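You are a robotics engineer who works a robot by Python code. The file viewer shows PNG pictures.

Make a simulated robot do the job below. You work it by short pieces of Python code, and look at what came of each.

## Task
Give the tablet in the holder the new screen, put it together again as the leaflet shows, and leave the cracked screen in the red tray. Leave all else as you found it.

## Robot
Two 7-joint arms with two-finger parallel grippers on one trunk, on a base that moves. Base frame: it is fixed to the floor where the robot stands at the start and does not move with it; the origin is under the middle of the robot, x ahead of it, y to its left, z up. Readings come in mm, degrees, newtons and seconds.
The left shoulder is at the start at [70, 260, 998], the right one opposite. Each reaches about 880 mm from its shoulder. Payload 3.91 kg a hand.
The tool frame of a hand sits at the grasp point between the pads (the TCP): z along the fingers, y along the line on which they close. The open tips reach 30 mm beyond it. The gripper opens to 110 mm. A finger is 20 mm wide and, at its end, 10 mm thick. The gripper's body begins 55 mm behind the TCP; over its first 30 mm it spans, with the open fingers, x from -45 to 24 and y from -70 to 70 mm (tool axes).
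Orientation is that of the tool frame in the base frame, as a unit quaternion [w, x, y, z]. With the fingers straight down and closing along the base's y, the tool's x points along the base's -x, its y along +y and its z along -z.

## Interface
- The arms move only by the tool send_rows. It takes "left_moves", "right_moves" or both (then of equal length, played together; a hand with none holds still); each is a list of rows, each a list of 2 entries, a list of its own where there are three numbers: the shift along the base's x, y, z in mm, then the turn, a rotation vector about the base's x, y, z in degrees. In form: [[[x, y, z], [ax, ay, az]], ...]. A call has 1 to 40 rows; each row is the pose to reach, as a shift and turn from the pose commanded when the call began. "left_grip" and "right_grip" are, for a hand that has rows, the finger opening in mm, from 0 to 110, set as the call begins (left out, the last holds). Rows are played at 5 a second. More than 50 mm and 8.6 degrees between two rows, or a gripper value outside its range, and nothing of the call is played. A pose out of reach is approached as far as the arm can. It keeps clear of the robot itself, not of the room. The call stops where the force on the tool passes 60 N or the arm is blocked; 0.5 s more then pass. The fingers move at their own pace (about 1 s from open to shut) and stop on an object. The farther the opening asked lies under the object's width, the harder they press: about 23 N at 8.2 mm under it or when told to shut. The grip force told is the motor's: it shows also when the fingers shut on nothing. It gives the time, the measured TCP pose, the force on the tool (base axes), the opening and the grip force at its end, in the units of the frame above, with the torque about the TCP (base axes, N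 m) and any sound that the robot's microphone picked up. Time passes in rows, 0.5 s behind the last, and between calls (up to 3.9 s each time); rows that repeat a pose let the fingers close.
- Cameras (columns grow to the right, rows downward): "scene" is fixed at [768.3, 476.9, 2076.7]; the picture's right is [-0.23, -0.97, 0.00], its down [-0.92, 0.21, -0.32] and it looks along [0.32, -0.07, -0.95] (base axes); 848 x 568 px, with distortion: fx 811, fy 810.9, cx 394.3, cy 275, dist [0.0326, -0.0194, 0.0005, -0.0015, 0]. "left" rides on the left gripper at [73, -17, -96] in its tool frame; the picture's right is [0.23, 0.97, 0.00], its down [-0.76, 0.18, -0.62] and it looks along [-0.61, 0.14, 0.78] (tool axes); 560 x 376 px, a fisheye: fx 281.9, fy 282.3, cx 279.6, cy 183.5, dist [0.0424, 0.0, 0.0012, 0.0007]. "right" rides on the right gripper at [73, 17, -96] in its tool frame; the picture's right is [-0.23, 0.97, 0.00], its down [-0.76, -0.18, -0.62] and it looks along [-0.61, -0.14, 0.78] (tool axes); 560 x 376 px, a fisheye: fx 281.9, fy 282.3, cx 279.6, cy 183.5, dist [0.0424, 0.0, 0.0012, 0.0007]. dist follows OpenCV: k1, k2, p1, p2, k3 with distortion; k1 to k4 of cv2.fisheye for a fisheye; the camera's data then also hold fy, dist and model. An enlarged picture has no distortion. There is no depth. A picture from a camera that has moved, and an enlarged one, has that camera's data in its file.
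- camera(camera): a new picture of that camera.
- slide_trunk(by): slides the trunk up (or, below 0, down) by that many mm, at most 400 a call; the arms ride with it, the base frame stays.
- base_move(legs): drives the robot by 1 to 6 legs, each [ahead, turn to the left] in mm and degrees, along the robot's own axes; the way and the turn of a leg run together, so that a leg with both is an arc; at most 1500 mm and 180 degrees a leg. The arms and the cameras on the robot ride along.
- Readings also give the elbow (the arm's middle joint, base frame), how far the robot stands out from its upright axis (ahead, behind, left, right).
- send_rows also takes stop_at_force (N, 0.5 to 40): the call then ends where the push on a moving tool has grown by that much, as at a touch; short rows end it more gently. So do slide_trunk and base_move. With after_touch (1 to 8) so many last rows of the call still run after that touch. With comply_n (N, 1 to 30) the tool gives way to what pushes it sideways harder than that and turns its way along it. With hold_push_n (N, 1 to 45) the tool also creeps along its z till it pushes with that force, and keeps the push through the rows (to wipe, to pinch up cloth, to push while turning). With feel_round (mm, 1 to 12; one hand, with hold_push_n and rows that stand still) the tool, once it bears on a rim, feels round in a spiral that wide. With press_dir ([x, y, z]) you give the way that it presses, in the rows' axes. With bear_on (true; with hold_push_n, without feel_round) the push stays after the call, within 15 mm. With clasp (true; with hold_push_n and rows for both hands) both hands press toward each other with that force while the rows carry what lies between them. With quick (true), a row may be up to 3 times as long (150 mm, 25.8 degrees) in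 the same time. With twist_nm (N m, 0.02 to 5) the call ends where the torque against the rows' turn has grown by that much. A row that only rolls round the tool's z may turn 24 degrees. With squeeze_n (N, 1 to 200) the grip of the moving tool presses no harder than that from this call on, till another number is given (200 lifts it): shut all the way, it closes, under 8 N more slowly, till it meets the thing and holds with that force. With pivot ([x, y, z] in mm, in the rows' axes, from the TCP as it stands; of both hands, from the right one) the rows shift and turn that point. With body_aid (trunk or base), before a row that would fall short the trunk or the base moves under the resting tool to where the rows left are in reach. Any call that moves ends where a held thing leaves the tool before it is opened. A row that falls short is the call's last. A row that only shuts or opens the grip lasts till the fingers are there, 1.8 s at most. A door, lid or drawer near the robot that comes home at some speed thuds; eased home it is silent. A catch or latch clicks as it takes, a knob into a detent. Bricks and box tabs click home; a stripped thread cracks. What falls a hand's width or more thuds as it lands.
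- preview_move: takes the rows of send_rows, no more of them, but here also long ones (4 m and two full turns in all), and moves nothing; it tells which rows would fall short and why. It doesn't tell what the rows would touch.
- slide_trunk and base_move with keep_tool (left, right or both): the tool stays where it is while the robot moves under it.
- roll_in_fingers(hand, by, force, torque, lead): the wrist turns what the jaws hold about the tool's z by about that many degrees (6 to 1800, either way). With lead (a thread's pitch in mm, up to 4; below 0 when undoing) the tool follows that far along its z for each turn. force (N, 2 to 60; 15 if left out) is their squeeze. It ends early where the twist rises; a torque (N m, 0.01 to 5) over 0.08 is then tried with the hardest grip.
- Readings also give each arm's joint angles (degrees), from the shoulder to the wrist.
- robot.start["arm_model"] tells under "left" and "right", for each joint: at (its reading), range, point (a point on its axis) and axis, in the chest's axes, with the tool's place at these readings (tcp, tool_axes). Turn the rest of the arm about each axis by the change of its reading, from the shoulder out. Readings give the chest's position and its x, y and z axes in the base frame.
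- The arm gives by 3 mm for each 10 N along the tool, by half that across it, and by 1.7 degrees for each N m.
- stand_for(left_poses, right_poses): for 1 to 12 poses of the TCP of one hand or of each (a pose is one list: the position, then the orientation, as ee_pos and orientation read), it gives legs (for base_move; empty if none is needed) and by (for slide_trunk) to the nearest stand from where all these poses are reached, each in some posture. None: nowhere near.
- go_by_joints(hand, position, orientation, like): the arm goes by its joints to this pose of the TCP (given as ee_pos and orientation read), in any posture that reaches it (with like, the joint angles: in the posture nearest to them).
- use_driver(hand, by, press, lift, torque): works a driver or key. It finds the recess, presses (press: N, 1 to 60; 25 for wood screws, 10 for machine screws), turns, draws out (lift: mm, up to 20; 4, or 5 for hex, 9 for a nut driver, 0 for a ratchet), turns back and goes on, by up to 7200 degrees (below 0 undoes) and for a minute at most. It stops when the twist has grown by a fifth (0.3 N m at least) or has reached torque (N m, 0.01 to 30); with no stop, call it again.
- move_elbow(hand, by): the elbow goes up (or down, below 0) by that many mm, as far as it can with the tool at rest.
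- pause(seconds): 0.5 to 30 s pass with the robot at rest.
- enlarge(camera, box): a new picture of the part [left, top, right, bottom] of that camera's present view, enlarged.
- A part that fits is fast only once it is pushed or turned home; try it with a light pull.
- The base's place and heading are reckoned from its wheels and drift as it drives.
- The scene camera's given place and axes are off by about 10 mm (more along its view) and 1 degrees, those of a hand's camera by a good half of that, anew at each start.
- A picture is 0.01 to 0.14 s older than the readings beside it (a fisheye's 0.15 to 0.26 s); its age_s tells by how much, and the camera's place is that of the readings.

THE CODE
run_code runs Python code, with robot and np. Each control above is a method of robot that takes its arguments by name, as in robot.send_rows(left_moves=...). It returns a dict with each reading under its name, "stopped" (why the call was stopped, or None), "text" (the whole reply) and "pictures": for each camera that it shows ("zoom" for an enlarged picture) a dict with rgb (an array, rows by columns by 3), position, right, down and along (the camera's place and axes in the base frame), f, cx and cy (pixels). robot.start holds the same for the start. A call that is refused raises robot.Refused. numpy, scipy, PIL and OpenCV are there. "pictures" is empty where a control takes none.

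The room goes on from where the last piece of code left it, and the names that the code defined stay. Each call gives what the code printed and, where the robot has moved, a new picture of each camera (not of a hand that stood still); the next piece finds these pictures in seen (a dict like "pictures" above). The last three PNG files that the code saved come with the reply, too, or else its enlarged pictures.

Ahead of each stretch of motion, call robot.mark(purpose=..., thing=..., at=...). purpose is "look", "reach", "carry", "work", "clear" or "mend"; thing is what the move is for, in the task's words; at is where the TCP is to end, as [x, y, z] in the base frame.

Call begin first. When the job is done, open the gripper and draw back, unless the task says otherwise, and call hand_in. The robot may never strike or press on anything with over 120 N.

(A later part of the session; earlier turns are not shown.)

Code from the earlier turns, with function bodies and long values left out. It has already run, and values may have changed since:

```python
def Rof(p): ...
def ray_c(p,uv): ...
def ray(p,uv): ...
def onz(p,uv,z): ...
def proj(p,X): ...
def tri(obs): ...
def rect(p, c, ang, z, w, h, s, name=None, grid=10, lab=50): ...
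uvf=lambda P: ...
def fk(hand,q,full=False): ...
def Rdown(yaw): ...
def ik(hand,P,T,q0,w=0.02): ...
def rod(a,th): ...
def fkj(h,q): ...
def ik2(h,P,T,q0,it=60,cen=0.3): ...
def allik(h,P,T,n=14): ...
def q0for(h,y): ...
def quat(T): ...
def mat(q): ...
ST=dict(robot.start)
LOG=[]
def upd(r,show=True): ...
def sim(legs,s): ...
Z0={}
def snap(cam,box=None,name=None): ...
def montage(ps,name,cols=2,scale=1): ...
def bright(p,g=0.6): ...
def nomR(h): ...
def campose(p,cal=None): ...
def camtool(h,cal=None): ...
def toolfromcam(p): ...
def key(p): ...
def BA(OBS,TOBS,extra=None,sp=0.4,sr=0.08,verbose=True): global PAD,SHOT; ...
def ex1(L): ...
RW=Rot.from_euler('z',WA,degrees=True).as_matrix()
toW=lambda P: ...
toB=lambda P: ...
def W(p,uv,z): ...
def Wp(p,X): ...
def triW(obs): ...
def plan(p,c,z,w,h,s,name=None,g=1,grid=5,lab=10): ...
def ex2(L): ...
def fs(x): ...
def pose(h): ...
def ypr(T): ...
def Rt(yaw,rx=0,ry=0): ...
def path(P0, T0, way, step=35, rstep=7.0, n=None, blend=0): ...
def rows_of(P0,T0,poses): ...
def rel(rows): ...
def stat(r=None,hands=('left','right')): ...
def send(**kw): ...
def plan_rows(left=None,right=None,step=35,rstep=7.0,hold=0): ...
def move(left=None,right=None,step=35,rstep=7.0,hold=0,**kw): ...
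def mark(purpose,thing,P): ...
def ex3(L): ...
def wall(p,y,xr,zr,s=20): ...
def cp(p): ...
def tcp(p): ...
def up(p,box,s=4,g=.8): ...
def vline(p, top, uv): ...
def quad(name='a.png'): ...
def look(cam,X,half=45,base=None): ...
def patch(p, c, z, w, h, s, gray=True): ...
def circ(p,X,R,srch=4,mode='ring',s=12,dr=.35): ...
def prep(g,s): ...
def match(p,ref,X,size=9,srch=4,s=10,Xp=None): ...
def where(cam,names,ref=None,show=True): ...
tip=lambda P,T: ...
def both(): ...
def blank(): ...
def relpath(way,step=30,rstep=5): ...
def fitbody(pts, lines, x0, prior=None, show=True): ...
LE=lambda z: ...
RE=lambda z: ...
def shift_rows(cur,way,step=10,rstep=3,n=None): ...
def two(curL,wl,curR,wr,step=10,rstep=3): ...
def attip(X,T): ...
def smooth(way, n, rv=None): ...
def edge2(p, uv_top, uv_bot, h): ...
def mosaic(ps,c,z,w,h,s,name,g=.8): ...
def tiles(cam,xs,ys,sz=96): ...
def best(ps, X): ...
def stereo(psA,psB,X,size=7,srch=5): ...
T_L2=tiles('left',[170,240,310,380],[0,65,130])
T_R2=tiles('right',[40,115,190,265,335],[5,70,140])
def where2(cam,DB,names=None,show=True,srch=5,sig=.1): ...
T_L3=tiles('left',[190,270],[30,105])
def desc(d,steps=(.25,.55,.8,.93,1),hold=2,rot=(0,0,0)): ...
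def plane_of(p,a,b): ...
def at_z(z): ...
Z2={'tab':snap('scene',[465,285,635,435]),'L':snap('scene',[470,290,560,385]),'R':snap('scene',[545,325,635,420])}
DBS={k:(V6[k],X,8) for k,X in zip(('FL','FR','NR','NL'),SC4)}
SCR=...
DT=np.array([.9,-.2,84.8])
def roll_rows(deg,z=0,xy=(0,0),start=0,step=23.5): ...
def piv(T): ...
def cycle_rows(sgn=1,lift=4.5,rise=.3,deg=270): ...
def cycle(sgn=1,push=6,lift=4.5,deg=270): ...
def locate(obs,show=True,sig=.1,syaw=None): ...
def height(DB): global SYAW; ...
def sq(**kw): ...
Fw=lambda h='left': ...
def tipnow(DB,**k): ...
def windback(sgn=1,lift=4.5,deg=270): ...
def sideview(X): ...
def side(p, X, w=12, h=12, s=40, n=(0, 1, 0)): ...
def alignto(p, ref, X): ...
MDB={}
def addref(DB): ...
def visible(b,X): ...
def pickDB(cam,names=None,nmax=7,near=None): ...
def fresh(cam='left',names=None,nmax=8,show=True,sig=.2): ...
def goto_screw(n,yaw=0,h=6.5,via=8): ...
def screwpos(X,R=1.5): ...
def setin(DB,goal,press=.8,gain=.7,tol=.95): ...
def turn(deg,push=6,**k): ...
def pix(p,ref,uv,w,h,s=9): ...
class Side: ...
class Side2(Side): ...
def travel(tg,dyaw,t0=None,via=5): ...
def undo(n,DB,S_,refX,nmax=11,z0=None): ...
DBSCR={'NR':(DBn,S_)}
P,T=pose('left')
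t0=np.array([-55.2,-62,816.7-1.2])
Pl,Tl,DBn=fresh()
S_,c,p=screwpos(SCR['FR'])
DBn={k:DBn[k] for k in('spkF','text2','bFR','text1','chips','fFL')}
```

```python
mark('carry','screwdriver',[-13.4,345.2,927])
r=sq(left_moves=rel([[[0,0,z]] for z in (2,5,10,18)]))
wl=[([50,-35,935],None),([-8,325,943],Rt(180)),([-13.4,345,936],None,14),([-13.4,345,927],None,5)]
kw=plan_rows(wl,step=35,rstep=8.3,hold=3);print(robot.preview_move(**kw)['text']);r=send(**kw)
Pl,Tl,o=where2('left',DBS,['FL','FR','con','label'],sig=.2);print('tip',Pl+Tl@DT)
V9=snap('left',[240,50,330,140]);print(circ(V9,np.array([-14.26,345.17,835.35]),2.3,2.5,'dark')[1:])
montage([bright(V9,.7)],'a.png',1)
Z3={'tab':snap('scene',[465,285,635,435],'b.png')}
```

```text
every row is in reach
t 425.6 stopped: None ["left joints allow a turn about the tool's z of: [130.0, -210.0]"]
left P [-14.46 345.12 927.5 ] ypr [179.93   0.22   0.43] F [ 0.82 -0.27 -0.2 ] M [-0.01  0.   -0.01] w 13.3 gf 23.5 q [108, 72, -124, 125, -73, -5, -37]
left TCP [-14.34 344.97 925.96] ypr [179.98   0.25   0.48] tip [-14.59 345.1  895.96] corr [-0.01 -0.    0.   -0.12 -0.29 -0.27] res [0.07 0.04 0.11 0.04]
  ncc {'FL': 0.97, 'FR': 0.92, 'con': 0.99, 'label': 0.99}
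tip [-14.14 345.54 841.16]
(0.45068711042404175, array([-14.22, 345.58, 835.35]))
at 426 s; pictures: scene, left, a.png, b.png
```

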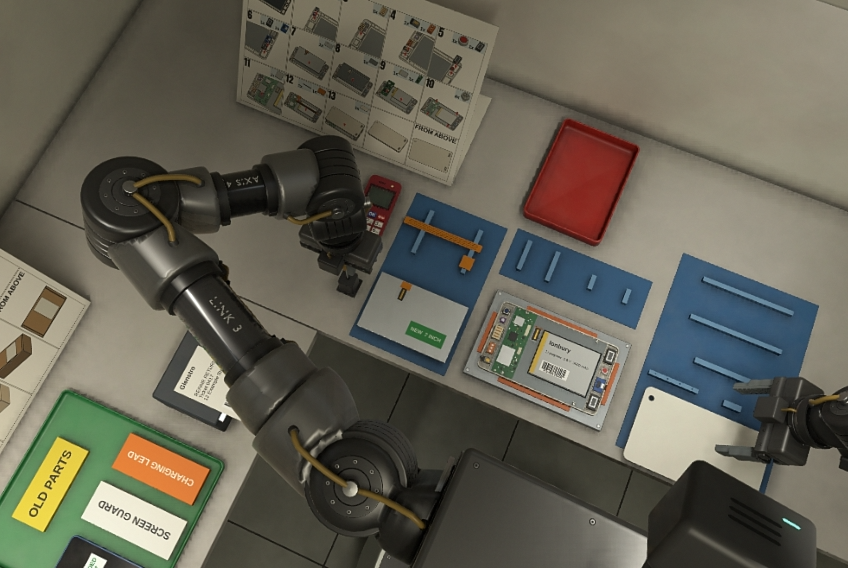

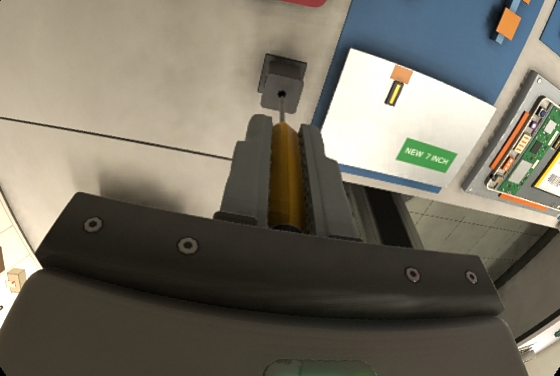

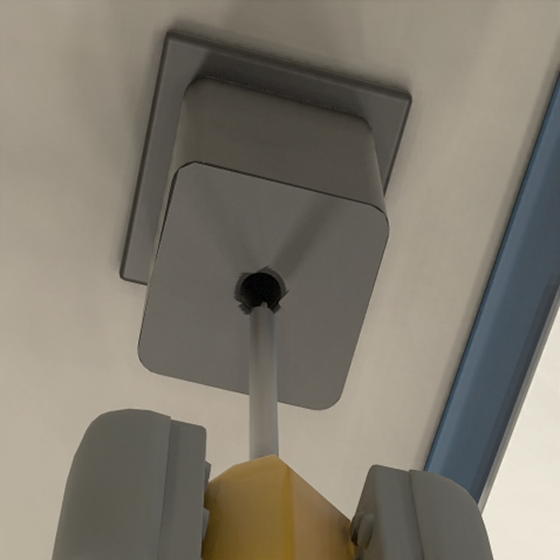

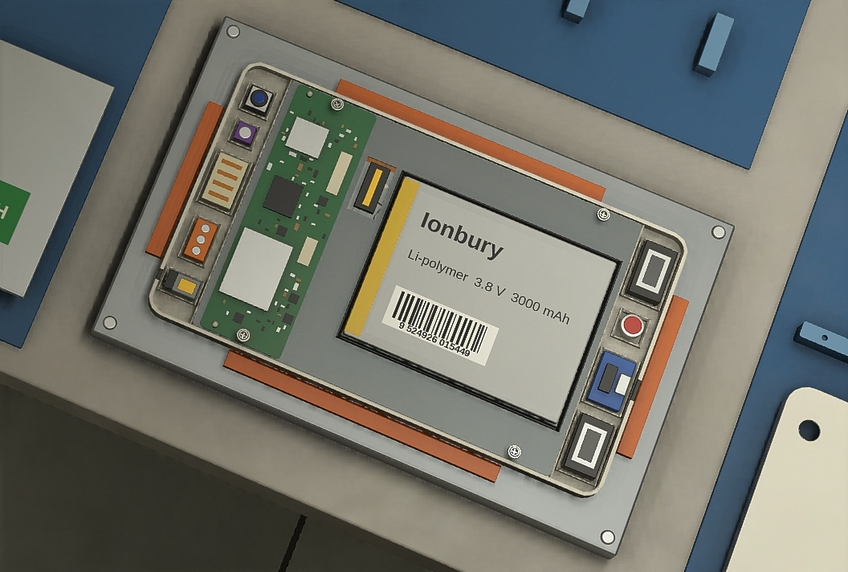

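```python
import inspect
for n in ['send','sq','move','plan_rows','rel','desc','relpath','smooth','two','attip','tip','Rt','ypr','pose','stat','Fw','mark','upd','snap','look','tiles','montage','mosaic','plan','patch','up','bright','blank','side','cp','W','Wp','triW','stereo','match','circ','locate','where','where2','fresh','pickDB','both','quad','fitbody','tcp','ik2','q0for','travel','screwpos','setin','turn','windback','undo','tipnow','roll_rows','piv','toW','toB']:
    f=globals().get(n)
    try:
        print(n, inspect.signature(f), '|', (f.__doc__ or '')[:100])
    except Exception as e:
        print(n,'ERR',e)
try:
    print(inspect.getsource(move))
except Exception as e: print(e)
stat()
```

```text
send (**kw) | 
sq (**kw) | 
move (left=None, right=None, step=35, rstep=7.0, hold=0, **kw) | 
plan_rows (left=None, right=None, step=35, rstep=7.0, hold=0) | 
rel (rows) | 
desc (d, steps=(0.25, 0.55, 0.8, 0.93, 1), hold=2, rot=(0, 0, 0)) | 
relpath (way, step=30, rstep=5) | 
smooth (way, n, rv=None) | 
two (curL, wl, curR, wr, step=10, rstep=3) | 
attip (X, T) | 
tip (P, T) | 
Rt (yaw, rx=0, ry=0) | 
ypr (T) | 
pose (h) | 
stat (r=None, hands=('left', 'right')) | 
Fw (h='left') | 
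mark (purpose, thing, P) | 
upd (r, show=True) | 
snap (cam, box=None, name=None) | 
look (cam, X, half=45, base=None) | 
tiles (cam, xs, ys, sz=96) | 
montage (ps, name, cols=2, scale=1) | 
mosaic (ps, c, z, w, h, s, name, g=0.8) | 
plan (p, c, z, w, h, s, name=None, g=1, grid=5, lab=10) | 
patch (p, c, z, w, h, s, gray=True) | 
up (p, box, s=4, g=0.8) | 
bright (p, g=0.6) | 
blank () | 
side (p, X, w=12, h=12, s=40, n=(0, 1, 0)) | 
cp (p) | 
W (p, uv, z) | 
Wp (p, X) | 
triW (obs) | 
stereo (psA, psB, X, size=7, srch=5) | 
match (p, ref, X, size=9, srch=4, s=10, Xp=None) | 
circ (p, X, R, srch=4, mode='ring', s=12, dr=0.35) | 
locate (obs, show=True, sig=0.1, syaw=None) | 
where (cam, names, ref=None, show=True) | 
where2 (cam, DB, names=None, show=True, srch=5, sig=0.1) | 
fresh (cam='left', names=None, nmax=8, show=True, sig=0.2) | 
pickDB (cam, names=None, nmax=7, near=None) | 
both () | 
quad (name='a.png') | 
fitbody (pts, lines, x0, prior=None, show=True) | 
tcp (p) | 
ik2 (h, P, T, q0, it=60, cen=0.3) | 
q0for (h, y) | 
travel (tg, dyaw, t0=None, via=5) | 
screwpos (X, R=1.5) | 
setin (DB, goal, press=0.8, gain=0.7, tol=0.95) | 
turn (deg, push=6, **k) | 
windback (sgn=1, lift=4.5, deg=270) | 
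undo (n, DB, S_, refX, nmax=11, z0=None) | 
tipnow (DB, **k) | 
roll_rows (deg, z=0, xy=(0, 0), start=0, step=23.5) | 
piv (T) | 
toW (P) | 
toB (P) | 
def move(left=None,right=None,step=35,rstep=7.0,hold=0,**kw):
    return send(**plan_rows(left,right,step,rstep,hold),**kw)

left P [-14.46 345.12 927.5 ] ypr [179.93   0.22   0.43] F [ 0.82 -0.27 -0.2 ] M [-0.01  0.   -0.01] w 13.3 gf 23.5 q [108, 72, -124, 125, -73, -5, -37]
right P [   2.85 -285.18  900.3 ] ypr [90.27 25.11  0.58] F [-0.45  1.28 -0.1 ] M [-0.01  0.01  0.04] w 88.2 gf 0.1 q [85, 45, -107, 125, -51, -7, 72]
at 426 s; pictures: none, as the robot has not moved
```

```python
mark('carry','screwdriver back into its stand',[-14.2,345,885])
r=send(left_moves=rel([[[0,0,-z]] for z in (4,9,15,22,29,35,39,41,42)]),stop_at_force=5)
print(r['stopped'])
P,T,o=where2('left',DBS,['FL','FR','con','label'])
montage([snap('left'),snap('right')],'a.png')
```

```text
t 428.0 stopped: None ["left joints allow a turn about the tool's z of: [130.0, -210.0]"]
left P [-15.04 344.56 886.9 ] ypr [-179.96    0.14   -0.07] F [-0.01  0.86  3.2 ] M [0.09 0.01 0.  ] w 13.3 gf 22.9 q [101, 71, -125, 122, -67, -10, -40]
None
left TCP [-15.08 344.39 884.98] ypr [179.91   0.1   -0.12] tip [-15.02 344.44 854.98] corr [-0.02 -0.   -0.07 -0.22 -0.02 -0.45] res [0.06 0.02 0.08 0.03]
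  ncc {'FL': 0.93, 'FR': 0.93, 'con': 0.98, 'label': 0.99}
at 428 s; pictures: scene, left, a.png
```

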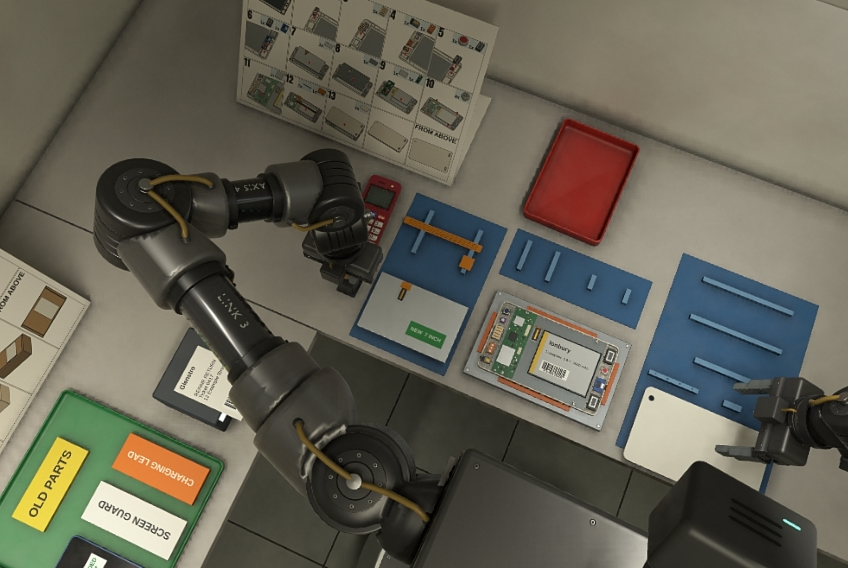

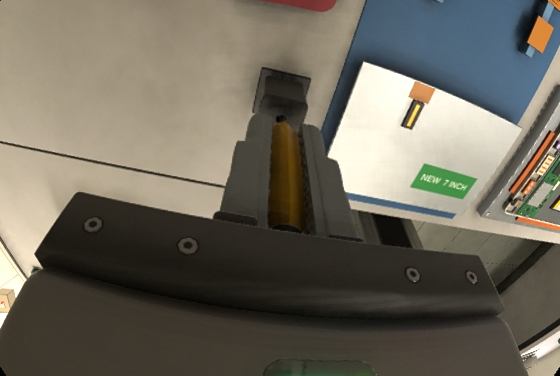

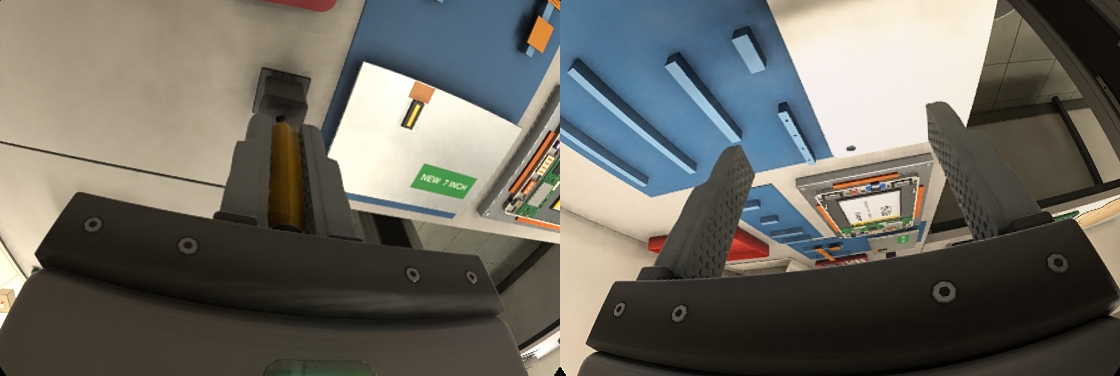

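```python
TD=tiles('left',range(130,470,84),range(10,200,84),96); TD_base=o['base']; TD_pose=(P,T)
print(type(Z0),list(Z0.keys()) if isinstance(Z0,dict) else len(Z0))
print([ (n,type(globals()[n]),len(globals()[n])) for n in ['T_L2','T_L3','T_R2','Z2','Z3']])
mosaic(T_L3,(0,30),816,130,130,7,'a.png')
mosaic(T_R2,(0,-45),816,130,130,7,'b.png')
montage([Z0[k] for k in ['l7','l8','l9','l10','l11','l12']],'c.png',3,0.6)
```

```text
Traceback (most recent call last):
  File "code110", line 1, in <module>
    TD=tiles('left',range(130,470,84),range(10,200,84),96); TD_base=o['base']; TD_pose=(P,T)
  File "code59", line 5, in tiles
    for x in xs: out.append(snap(cam,[x,y,x+sz,y+sz]))
                            ~~~~^^^^^^^^^^^^^^^^^^^^^
  File "code18", line 3, in snap
    p=dict(zoom(cam,box) if box is not None else robot.camera(camera=cam)['pictures'][cam])
           ~~~~^^^^^^^^^
  File "code2", line 3, in zoom
    r=robot.enlarge(camera=cam,box=box)
Refused: 562 is not a number from 0 to 560
at 428 s; pictures: 1318_zoom.png, 1319_zoom.png, 1320_zoom.png
```

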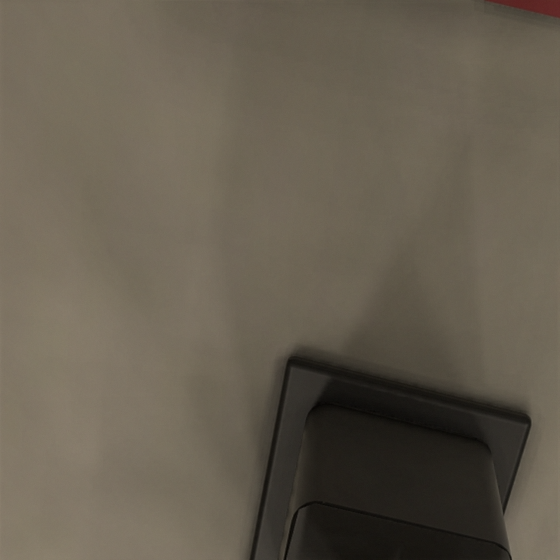

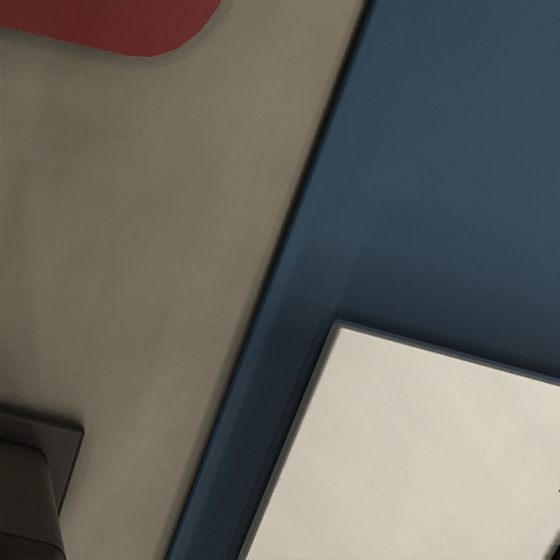

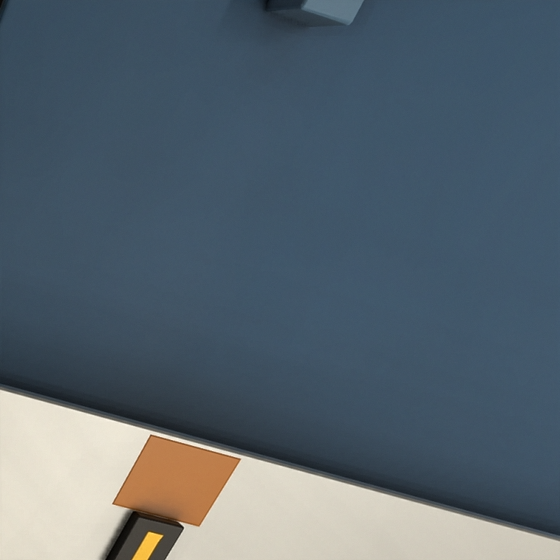

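```python
TD=tiles('left',[130,214,298,382,464],[0,84,168],96); TD_base=o['base']; TD_pose=(P,T)
print(type(Z0),list(Z0.keys()) if isinstance(Z0,dict) else len(Z0))
print([ (n,type(globals()[n]),len(globals()[n])) for n in ['T_L2','T_L3','T_R2','Z2','Z3']])
mosaic(T_L3,(0,40),816,130,130,7,'a.png')
mosaic(T_R2,(0,-45),816,130,130,7,'b.png')
try: montage([Z0[k] for k in ['l7','l8','l9','l10','l11','l12']],'c.png',3,0.7)
except Exception as e: print(e)
```

```text
<class 'dict'> ['tab', 'scr', 'drv', 'tray', 'matM', 'matL', 'matR1', 'matR2', 'matR3', 'all', 'l7', 'l8', 'l9', 'l10', 'l11', 'l12', 'l13', 'l1', 'l2']
[('T_L2', <class 'list'>, 12), ('T_L3', <class 'list'>, 4), ('T_R2', <class 'list'>, 15), ('Z2', <class 'dict'>, 3), ('Z3', <class 'dict'>, 1)]
at 428 s; pictures: a.png, b.png, c.png
```

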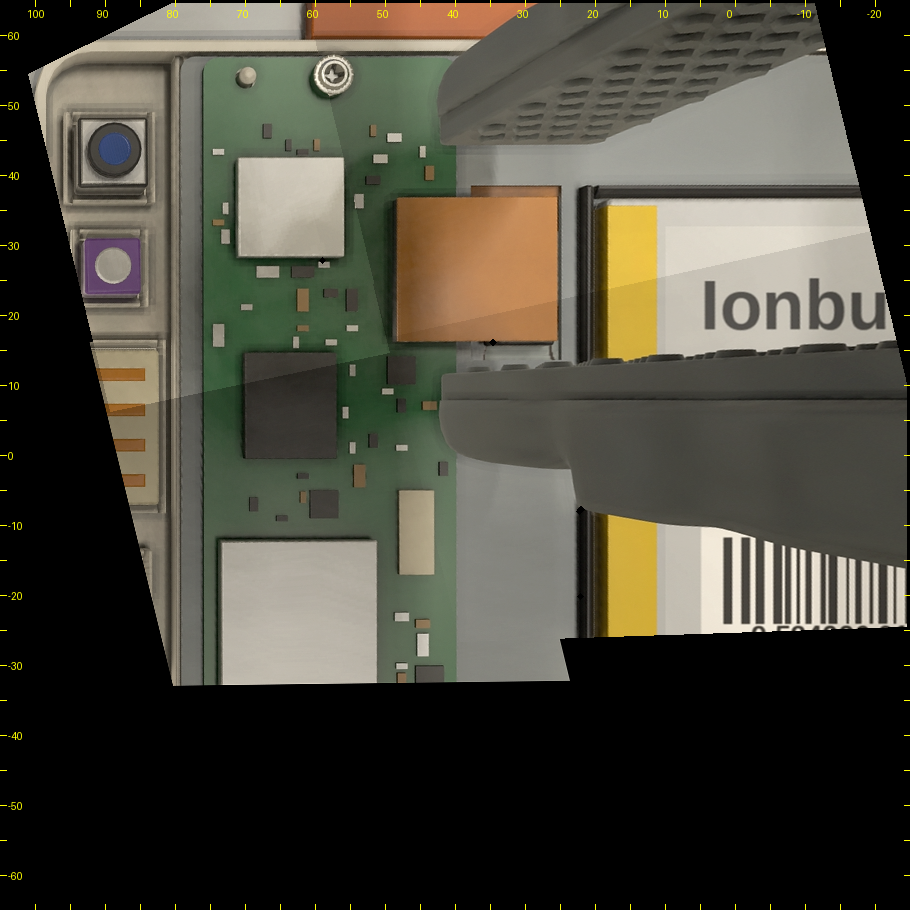

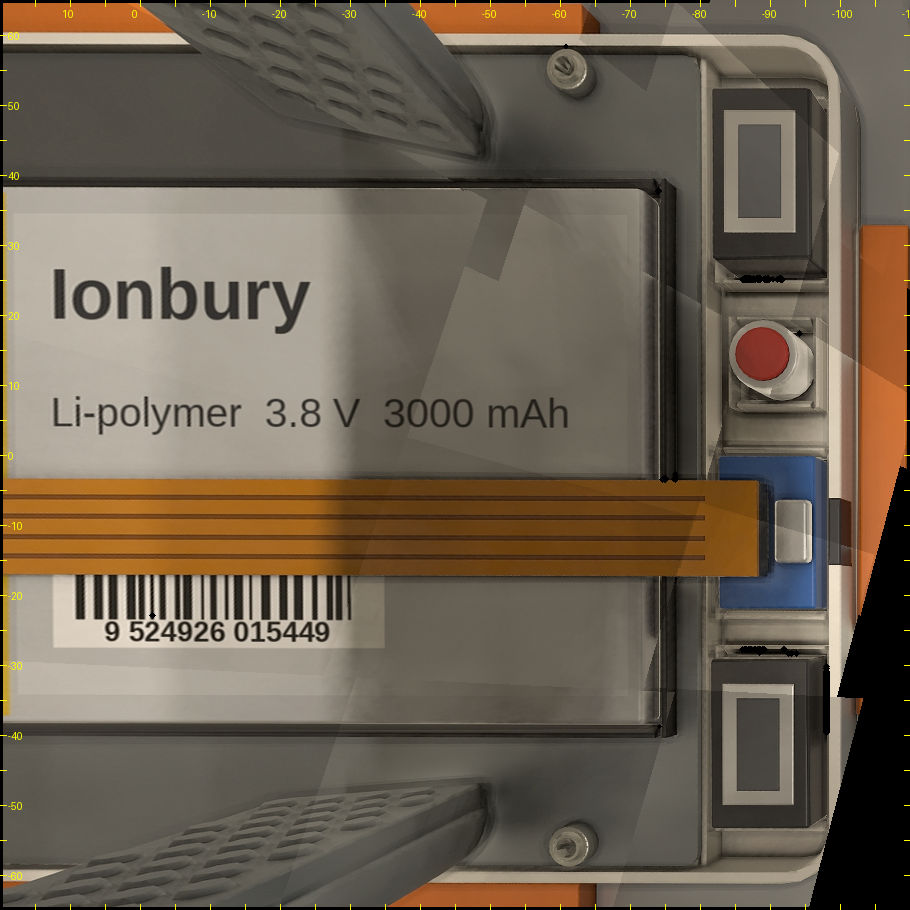

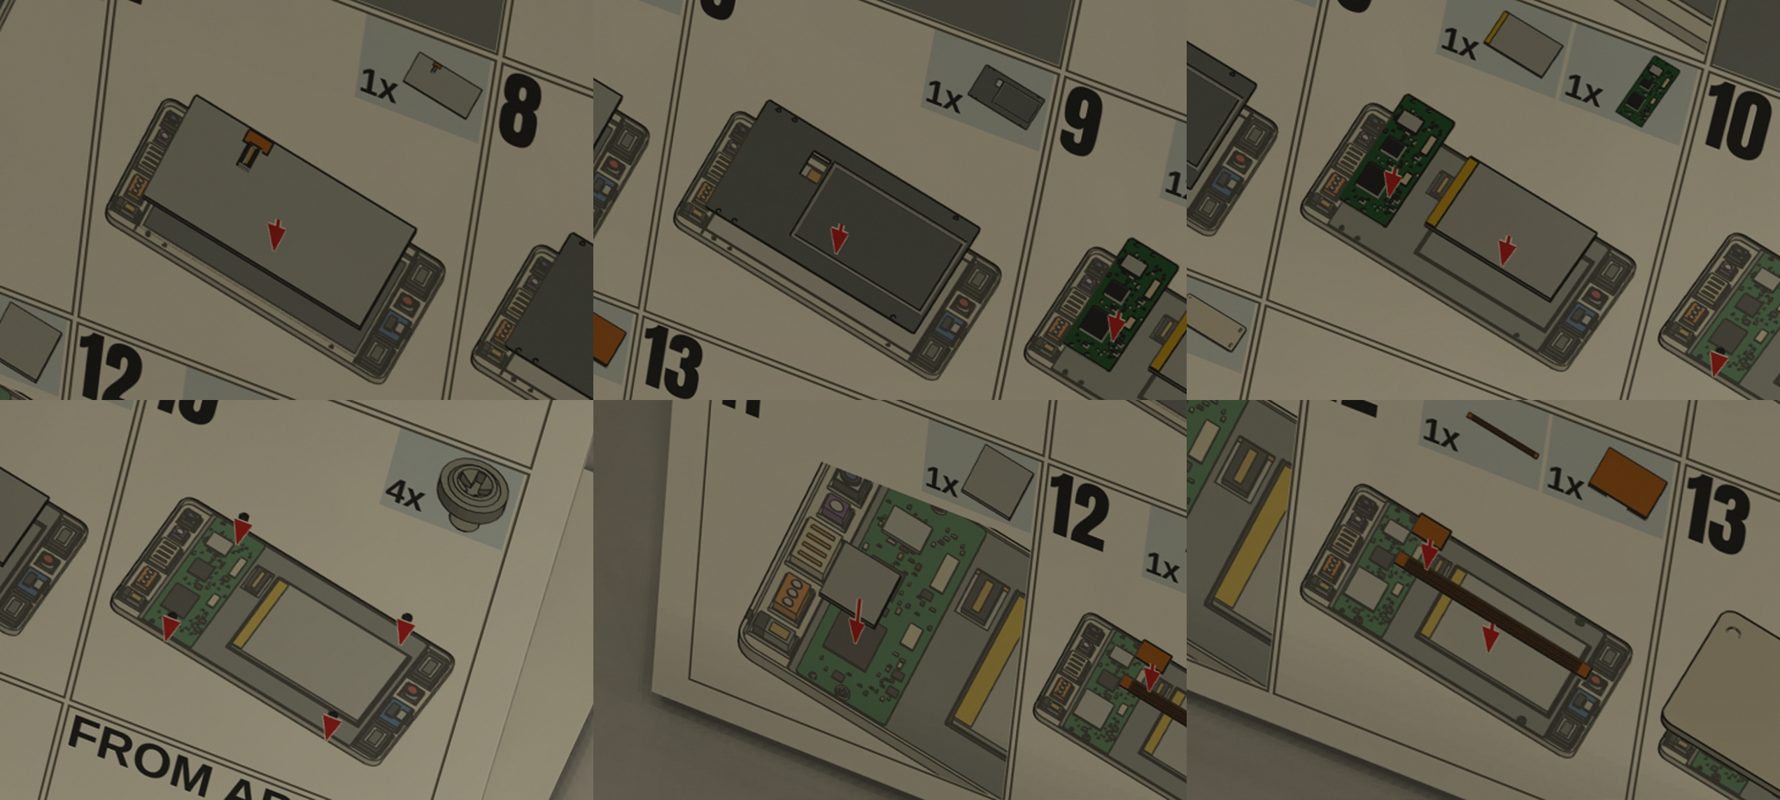

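```python
for n in MDB: print(n,np.round(MDB[n][0],2),MDB[n][1],len(MDB[n][2]))
for nm,Ts in (('L2',T_L2),('L3',T_L3),('R2',T_R2)): print(nm,cp(Ts[0])['position'],tcp(Ts[0])[0],ypr(tcp(Ts[0])[1]))
print(Z2.keys(),Z3.keys())
mosaic(T_L2,(0,60),816,90,130,8,'a.png')
for n in ['NR','FR']: print(n,{k:cp(v[0])['position'] for k,v in DBSCR[n].items()})
for n in MDB: print(n,[np.round(cp(p)['position']).tolist() for p in MDB[n][2]])
```

```text
yellow [-45.  86. 817.] 8 1
dots [-24.   88.6 817. ] (8, 16) 1
sim [  4.  88. 817.] (12, 18) 4
purple [ 27.   88.7 817.5] 7 4
cam [ 44.   88.6 819. ] 8 4
bFL [ 70.09 109.54 810.42] 9 3
mNL [105.09 124.44 799.68] 9 1
fL [ 35.84 107.77 813.11] 9 1
fNL [-69.37  59.63 812.8 ] 8 1
fFL [ 66.37  59.9  812.8 ] 8 4
railf [121.55  43.33 809.  ] 10 1
spkF [ 40.  -89.5 817.4] (10, 16) 3
spkN [-40.5 -89.3 817.4] (10, 16) 1
bFR [  69.44 -110.42  810.4 ] 9 2
bNL [-69.94 109.99 810.38] 9 1
bNR [ -70.6  -109.9   810.48] 9 1
chips [ 44.   47.  816.6] 10 1
text1 [ 22.  -8. 819.] (12, 22) 1
text2 [  6. -55. 819.] (8, 20) 1
bar [-23. -15. 819.] (8, 24) 1
chipsN [-35.   44.  816.6] 10 1
usb [-10.4 -93.4 817.6] (12, 7) 1
L2 [-28.93 100.86 961.43] [-10.28  32.42 864.  ] [-89.73   0.05  -0.25]
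L3 [  7.42 107.31 959.83] [ 25.88  39.3  862.06] [-89.7    0.29  -0.12]
R2 [ -21.24 -143.11  901.14] [ -2.04 -50.56 847.31] [90.01 22.28 -0.1 ]
dict_keys(['tab', 'L', 'R']) dict_keys(['tab'])
Traceback (most recent call last):
  File "code112", line 5, in <module>
    for n in ['NR','FR']: print(n,{k:cp(v[0])['position'] for k,v in DBSCR[n].items()})
                                                                     ^^^^^^^^^^^^^^
AttributeError: 'tuple' object has no attribute 'items'
at 428 s; pictures: a.png
```

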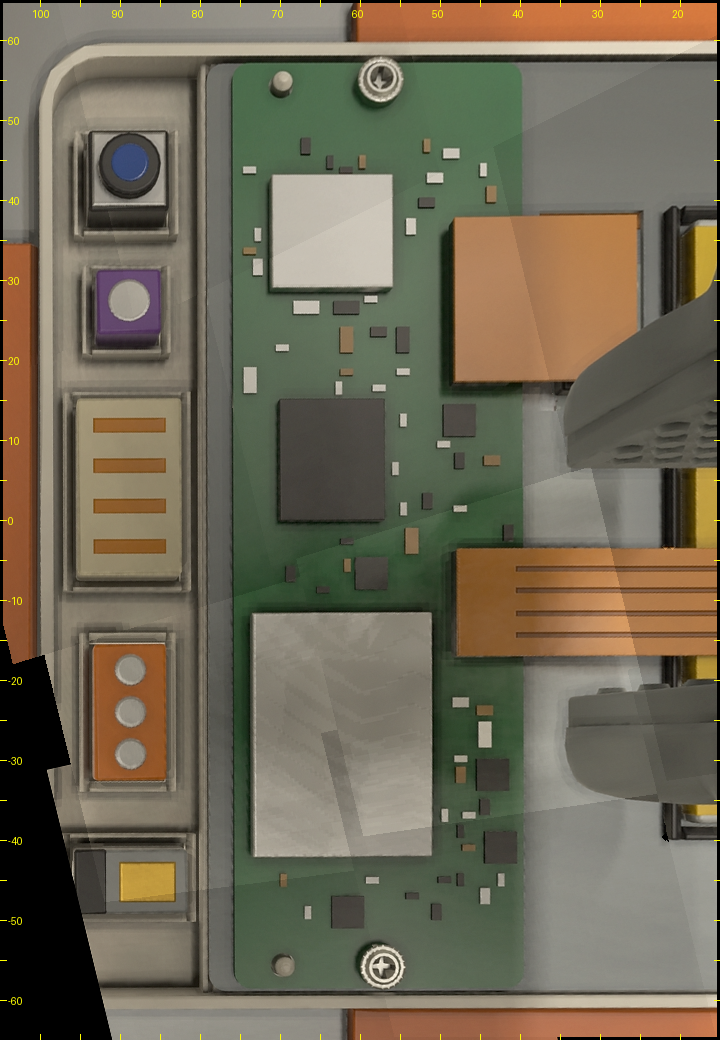

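```python
for n in MDB: print(n,[np.round(cp(p)['position']).tolist() for p in MDB[n][2]])
for n in ['sim','purple','cam']:
    refs=MDB[n][2]
    for k in range(1,len(refs)):
        try: print(n,k,stereo([refs[0]],[refs[k]],MDB[n][0],size=7))
        except Exception as e: print(e)
for nm,X in dict(sim=[7,88.5,816],simrim=[15.5,82,815],purple=[27,88.7,817],blackchip=[15,69.5,817],white=[28.5,70.5,817],small=[18,73.8,816.5],small2=[-6,58,816.5],bedge=[56,75.5,816],plate=[56.5,78.5,815],wall=[40,79.5,815],pin=[54.5,69.7,817],shield=[-12,73,818]).items():
    try: print(nm,stereo(T_L2,T_L3,X,size=5,srch=3))
    except Exception as e: print(nm,e)
```

```text
yellow [[-29.0, 101.0, 961.0]]
dots [[-29.0, 101.0, 961.0]]
sim [[-29.0, 101.0, 961.0], [122.0, 78.0, 1010.0], [-2.0, 102.0, 1003.0], [9.0, 4.0, 1002.0]]
purple [[-29.0, 101.0, 961.0], [122.0, 78.0, 1010.0], [-2.0, 102.0, 1003.0], [9.0, 4.0, 1002.0]]
cam [[-29.0, 101.0, 961.0], [122.0, 78.0, 1010.0], [-2.0, 102.0, 1003.0], [9.0, 4.0, 1002.0]]
bFL [[-29.0, 101.0, 961.0], [122.0, 78.0, 1010.0], [-2.0, 102.0, 1003.0]]
mNL [[-29.0, 101.0, 961.0]]
fL [[-29.0, 101.0, 961.0]]
fNL [[-29.0, 101.0, 961.0]]
fFL [[-29.0, 101.0, 961.0], [122.0, 78.0, 1010.0], [-2.0, 102.0, 1003.0], [9.0, 4.0, 1002.0]]
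railf [[-29.0, 101.0, 961.0]]
spkF [[-21.0, -143.0, 901.0], [122.0, 78.0, 1010.0], [-2.0, 102.0, 1003.0]]
spkN [[-21.0, -143.0, 901.0]]
bFR [[-58.0, -79.0, 940.0], [122.0, 78.0, 1010.0]]
bNL [[-18.0, 181.0, 942.0]]
bNR [[-58.0, -79.0, 940.0]]
chips [[9.0, 4.0, 1002.0]]
text1 [[-21.0, -143.0, 901.0]]
text2 [[-21.0, -143.0, 901.0]]
bar [[-21.0, -143.0, 901.0]]
chipsN [[-29.0, 101.0, 961.0]]
usb [[-21.0, -143.0, 901.0]]
sim 1 (array([  5.48,  88.86, 811.51]), 0.97, 1.37)
sim 2 (array([  4.1 ,  88.02, 816.57]), 0.99, 0.06)
sim 3 (array([  4.15,  88.26, 818.05]), 0.96, 0.41)
purple 1 (array([ 27.15,  88.7 , 817.13]), 0.83, 0.03)
purple 2 (array([ 27.4 ,  88.65, 816.46]), 0.94, 0.04)
purple 3 (array([ 27.25,  88.77, 817.32]), 0.86, 0.19)
cam 1 (array([ 44.2 ,  88.58, 818.62]), 0.68, 0.02)
cam 2 (array([ 44.27,  88.54, 818.47]), 0.62, 0.01)
cam 3 (array([ 43.98,  88.51, 818.76]), 0.55, 0.15)
sim (array([  6.66,  88.22, 817.81]), 0.96, 0.44)
simrim (array([ 16.86,  81.36, 810.57]), 0.86, 0.07)
purple (array([ 26.8 ,  88.79, 817.48]), 0.91, 0.05)
blackchip (array([ 15.22,  69.42, 816.21]), 0.72, 0.09)
white (array([ 27.86,  71.  , 818.49]), 0.89, 0.19)
small (array([ 17.65,  74.08, 817.53]), 0.97, 0.09)
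small2 (array([ -6.45,  59.04, 818.91]), 0.52, 0.31)
bedge (array([ 55.45,  75.73, 816.89]), 0.92, 0.08)
plate (array([ 55.4 ,  78.93, 816.8 ]), 0.9, 0.16)
wall (array([ 35.52,  81.43, 824.22]), 0.94, 0.59)
pin (array([ 54.48,  69.84, 816.95]), 0.83, 0.15)
shield (array([-12.08,  73.18, 818.6 ]), 0.89, 0.06)
at 428 s; pictures: none, as the robot has not moved
```

```python
R4=MDB['sim'][2]
ims=[plan(p,(5,80),816,44,44,16,None,.8) for p in R4]
montage(ims,'a.png',2)
for nm,X in dict(simc=[15.2,93.5,816.5],simc2=[-7.3,83,816.5],simc3=[15.2,83,816.5],blackchip=[15,69.5,817],small=[18,73.8,816.5],small3=[21.5,69.5,816.5],shield=[-12,73,818]).items():
    for k in (1,3):
        try: print(nm,k,stereo(T_L2,[R4[k]],X,size=4,srch=2.5))
        except Exception as e: print(nm,e)
```

```text
simc 1 (array([ 15.09,  93.36, 816.8 ]), 0.44, 0.15)
simc 3 (array([ 15.2 ,  92.9 , 813.46]), 0.77, 1.0)
simc2 1 (array([ -6.85,  82.96, 813.8 ]), 0.21, 0.3)
simc2 3 (array([ -6.58,  82.96, 814.67]), 0.65, 0.48)
simc3 1 (array([ 14.44,  83.78, 819.23]), 0.53, 0.45)
simc3 3 (array([ 17.11,  82.6 , 811.72]), 0.58, 0.48)
blackchip 1 (array([ 15.07,  71.03, 817.53]), 0.23, 1.41)
blackchip 3 (array([ 15.1 ,  69.86, 817.94]), 0.52, 0.41)
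small 1 (array([ 17.56,  74.46, 818.02]), 0.37, 0.37)
small 3 (array([ 17.77,  74.2 , 818.05]), 0.94, 0.29)
small3 1 (array([ 20.67,  70.36, 819.01]), 0.21, 0.32)
small3 3 (array([ 21.17,  69.94, 818.11]), 0.95, 0.25)
shield 1 (array([-11.97,  74.39, 819.52]), 0.23, 1.09)
shield 3 (array([-11.83,  73.38, 819.28]), 0.94, 0.34)
at 428 s; pictures: a.png
```

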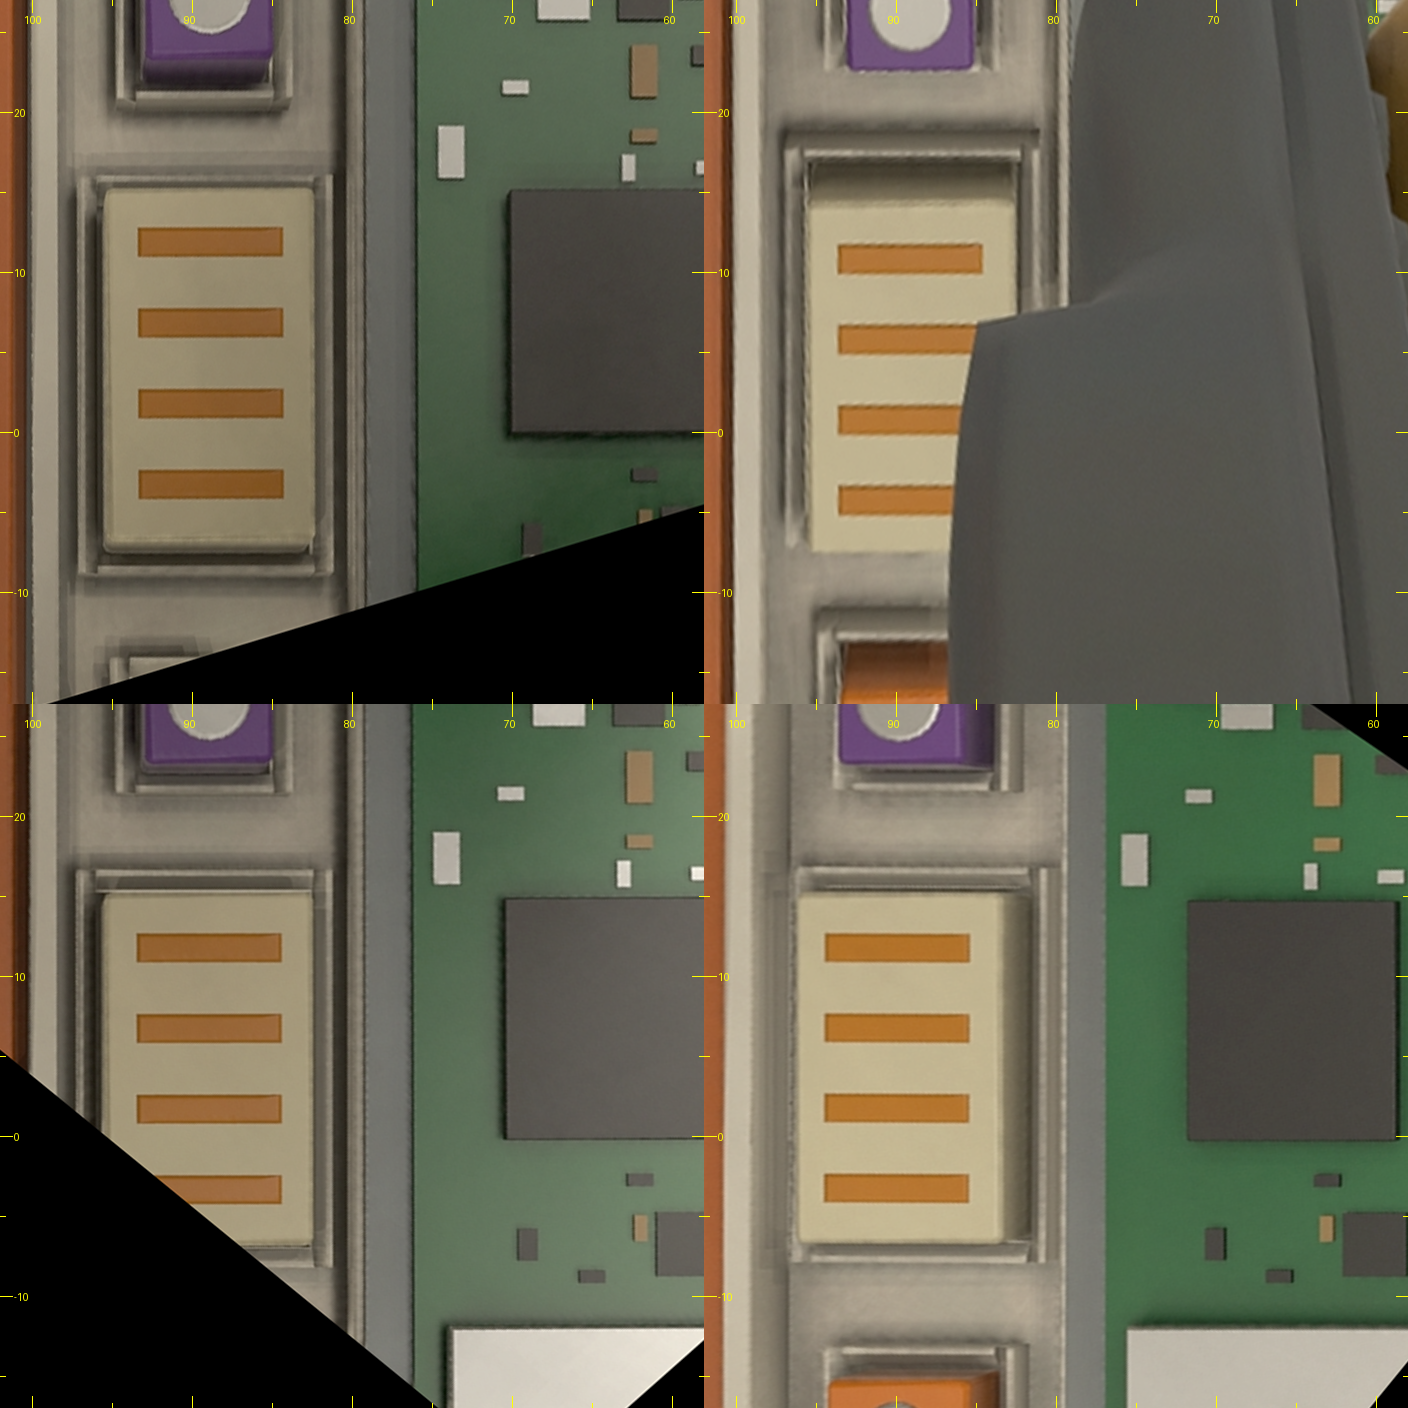

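```python
for i,l in enumerate(LOG):
    t=l.get('text','')
    h=[x for x in t.split('\n') if 'heard' in x]
    if h and i>0:
        for j in (i-1,i):
            L=LOG[j]; print(j,L.get('clock'),toW(L['left_ee_pos']).round(1),(np.array(L['left_ft_force'])@RW).round(1),L['left_grip_width'],toW(L['right_ee_pos']).round(1),(np.array(L['right_ft_force'])@RW).round(1),L['stopped'],h if j==i else '')
montage([snap('scene',[705,370,795,470]),snap('right',[130,125,220,215])],'a.png')
```

```text
10 32.4 [ -1.6 111.1 846.5] [ 4.5 26.1  7. ] 65.0 [   1.  -110.6  847.1] [ -4.1 -23.9   5.6] None 
11 34.1 [ -2.4 111.2 847.2] [ 6.3 29.6 -5.7] 64.5 [   3.5 -110.9  848.8] [ -8.8 -28.1  -5.2] None ['heard: pop']
23 61.9 [ -9.8  33.3 863.9] [0.5 0.1 0.8] 23.7 [ -0.8 -51.5 866.4] [ 0.5  0.7 -0.2] None 
24 64.0 [ -9.7  33.2 863.8] [-0.1 -1.   0.1] 23.7 [ -1.1 -49.7 848.5] [-0.2 -1.1  1.2] stopped in row 7 (right hand): the force on the tool changed by as much as was asked; the commanded pose now lies on the row's line, as far along as the tool got ['heard: pop']
27 68.4 [-10.5  33.5 848.8] [-0.2  3.2  0.6] 12.4 [ -1.1 -49.6 848. ] [ 0.2 -2.  16.7] None 
28 70.8 [ -9.   33.4 858.1] [ 0.6 -0.6 -0.5] 12.4 [ -1.1 -49.6 848. ] [ 0.3 -2.1 21.1] None ['heard: pop']
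at 428 s; pictures: a.png
```

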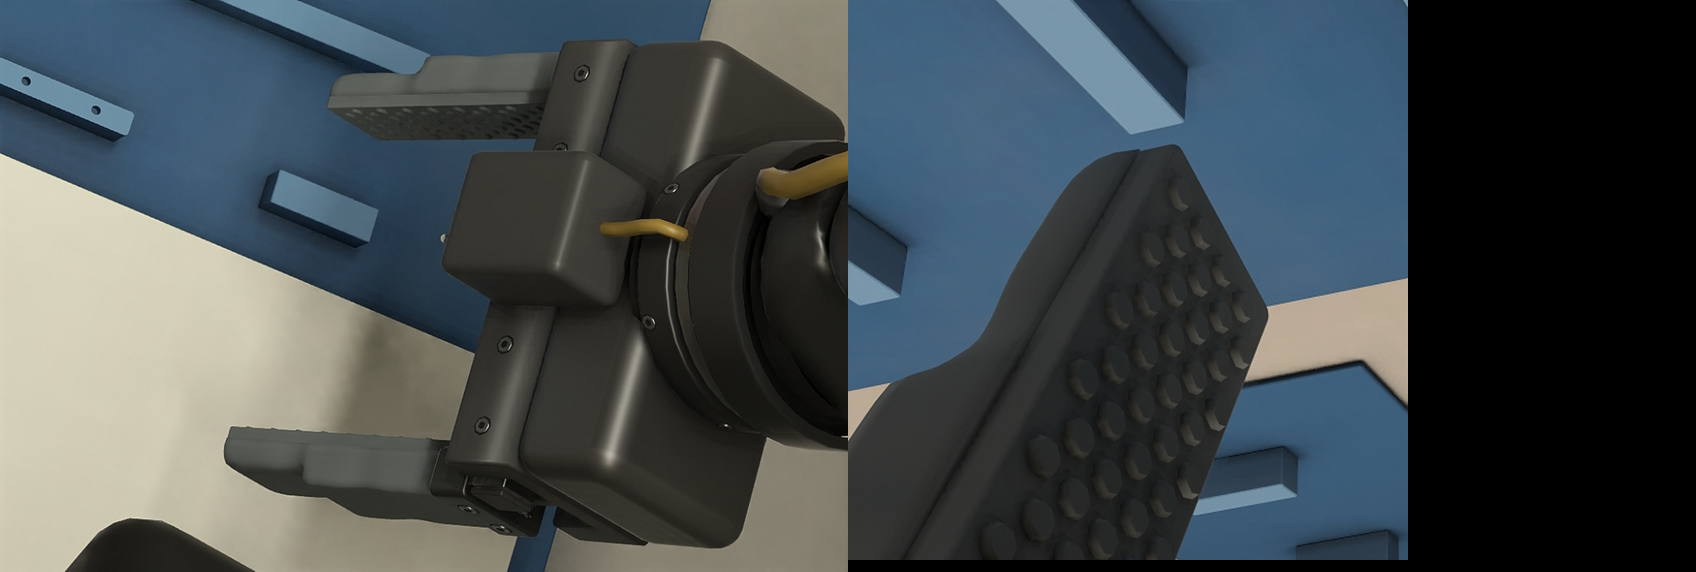

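```python
def prev(left=None,right=None):
    kw={}
    for h,w in (('left',left),('right',right)):
        if w: kw[h+'_moves']=rows_of(*pose(h),w)
    print(robot.preview_move(**kw)['text'][:900]);print()
prev(left=[attip((7.5,63.5,832),Rt(180)),attip((7.5,63.5,817),Rt(180)),attip((150,72,830),Rt(270)),attip((150,72,811),Rt(270))])
prev(left=[attip((7.5,63.5,832),Rt(180)),attip((150,72,830),Rt(90)),attip((150,72,811),Rt(90))])
prev(right=[attip((0,-40,830),Rt(90,22)),attip((0,-27,817),Rt(90)),attip((150,-52,812),Rt(90)),attip((194,-288,811),Rt(90))])
print(ST.get('chest_pos'),[k for k in ST])
```

```text
every row is in reach

every row is in reach

every row is in reach

None ['stopped', 'text', 'clock', 'left_ee_pos', 'left_orientation', 'left_ft_force', 'left_ft_torque', 'left_grip_width', 'left_gripper_force', 'left_joint angles', 'left_elbow', 'right_ee_pos', 'right_orientation', 'right_ft_force', 'right_ft_torque', 'right_grip_width', 'right_gripper_force', 'right_joint angles', 'right_elbow', 'trunk travel left (down, up)', 'robot x, y, heading', 'stands out', 'chest position', 'chest axes', 'pictures', 'arm_model', "left joints allow a turn about the tool's z of", "right joints allow a turn about the tool's z of", 'stopped in row 5 (right hand)', 'left_mean force', 'right_mean force', 'heard', 'stopped in row 7 (right hand)', 'right_still pressing with', 'stopped in row 3 (left hand)', 'turned', 'left hand out of reach, approached as far as the arm can']
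at 428 s; pictures: scene
```

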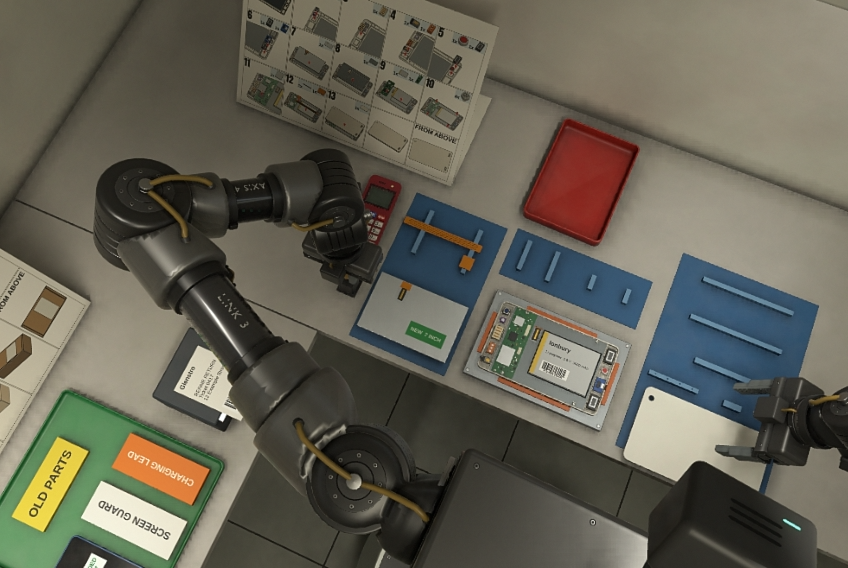

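```python
mark('clear','screwdriver',[15,344,900])
send(left_moves=rel([[[0,0,0]]]*2),left_grip=24)
P0,_=pose('left')
mark('reach','main board (by its central chip); right hand steadies the tablet',[7.5,63.5,864])
r=move(left=[(P0+[12,0,5],Rt(180),14),(P0+[31,-4,14],Rt(180),18),(np.array([18,280,900.]),Rt(180)),(np.array([9,110,885.]),Rt(180)),attip((7.5,63.5,835),Rt(180))+(14,)],
       right=[attip((0,-70,850),Rt(90,22)),attip((0,-42,830),Rt(90,22))+(10,)],hold=3,step=32)
P,T,DBb=fresh('left')
Pr,Tr,DBr=fresh('right')
montage([snap('left'),snap('right')],'a.png')
```

```text
t 428.8 stopped: None ["left joints allow a turn about the tool's z of: [130.0, -210.0]"]
left P [-15.41 344.05 886.3 ] ypr [179.82   0.11   0.04] F [0.08 0.56 0.1 ] M [0.   0.01 0.  ] w 24.2 gf 0.1 q [101, 71, -125, 122, -67, -10, -40]
t 432.2 stopped: None ["left joints allow a turn about the tool's z of: [180.0, -160.0]", "right joints allow a turn about the tool's z of: [80.0, -280.0]"]
left P [  9.34  64.12 863.  ] ypr [179.82   0.11   0.04] F [-0.54  0.22  0.1 ] M [ 0.03  0.02 -0.01] w 24.2 gf 0.0 q [90, 23, -117, 122, -67, -14, 8]
right P [ -0.42 -53.41 857.6 ] ypr [90.05 21.97 -0.23] F [ 0.42  0.44 -0.1 ] M [-0.   -0.01  0.02] w 88.2 gf 0.1 q [80, 5, -106, 107, -54, -17, 93]
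left TCP [  8.76  63.75 862.45] ypr [179.92   0.14   0.18] tip [  8.67  63.82 832.45] corr [ 0.02  0.01  0.01 -1.14  0.58 -0.24] res [0.31 0.92 0.18 1.04 0.19 0.07 0.06]
  ncc {'purple': 0.97, 'chips': 0.96, 'cam': 0.93, 'fL': 0.45, 'fFL': 0.87, 'text1': 0.99, 'bar': 0.75, 'text2': 0.95}
right TCP [ -0.47 -53.25 856.99] ypr [90.17 21.97 -0.34] tip [ -0.3  -42.02 829.17] corr [-0.04 -0.02  0.11 -0.65  0.11 -1.33] res [0.05 0.18 0.19 0.28 0.12 0.02 0.17]
  ncc {'text2': 0.97, 'bar': 0.75, 'text1': 1.0, 'usb': 0.79, 'spkF': 0.98, 'spkN': 0.91, 'chipsN': 0.2, 'bFR': 0.7}
at 432 s; pictures: scene, right, left, a.png
```

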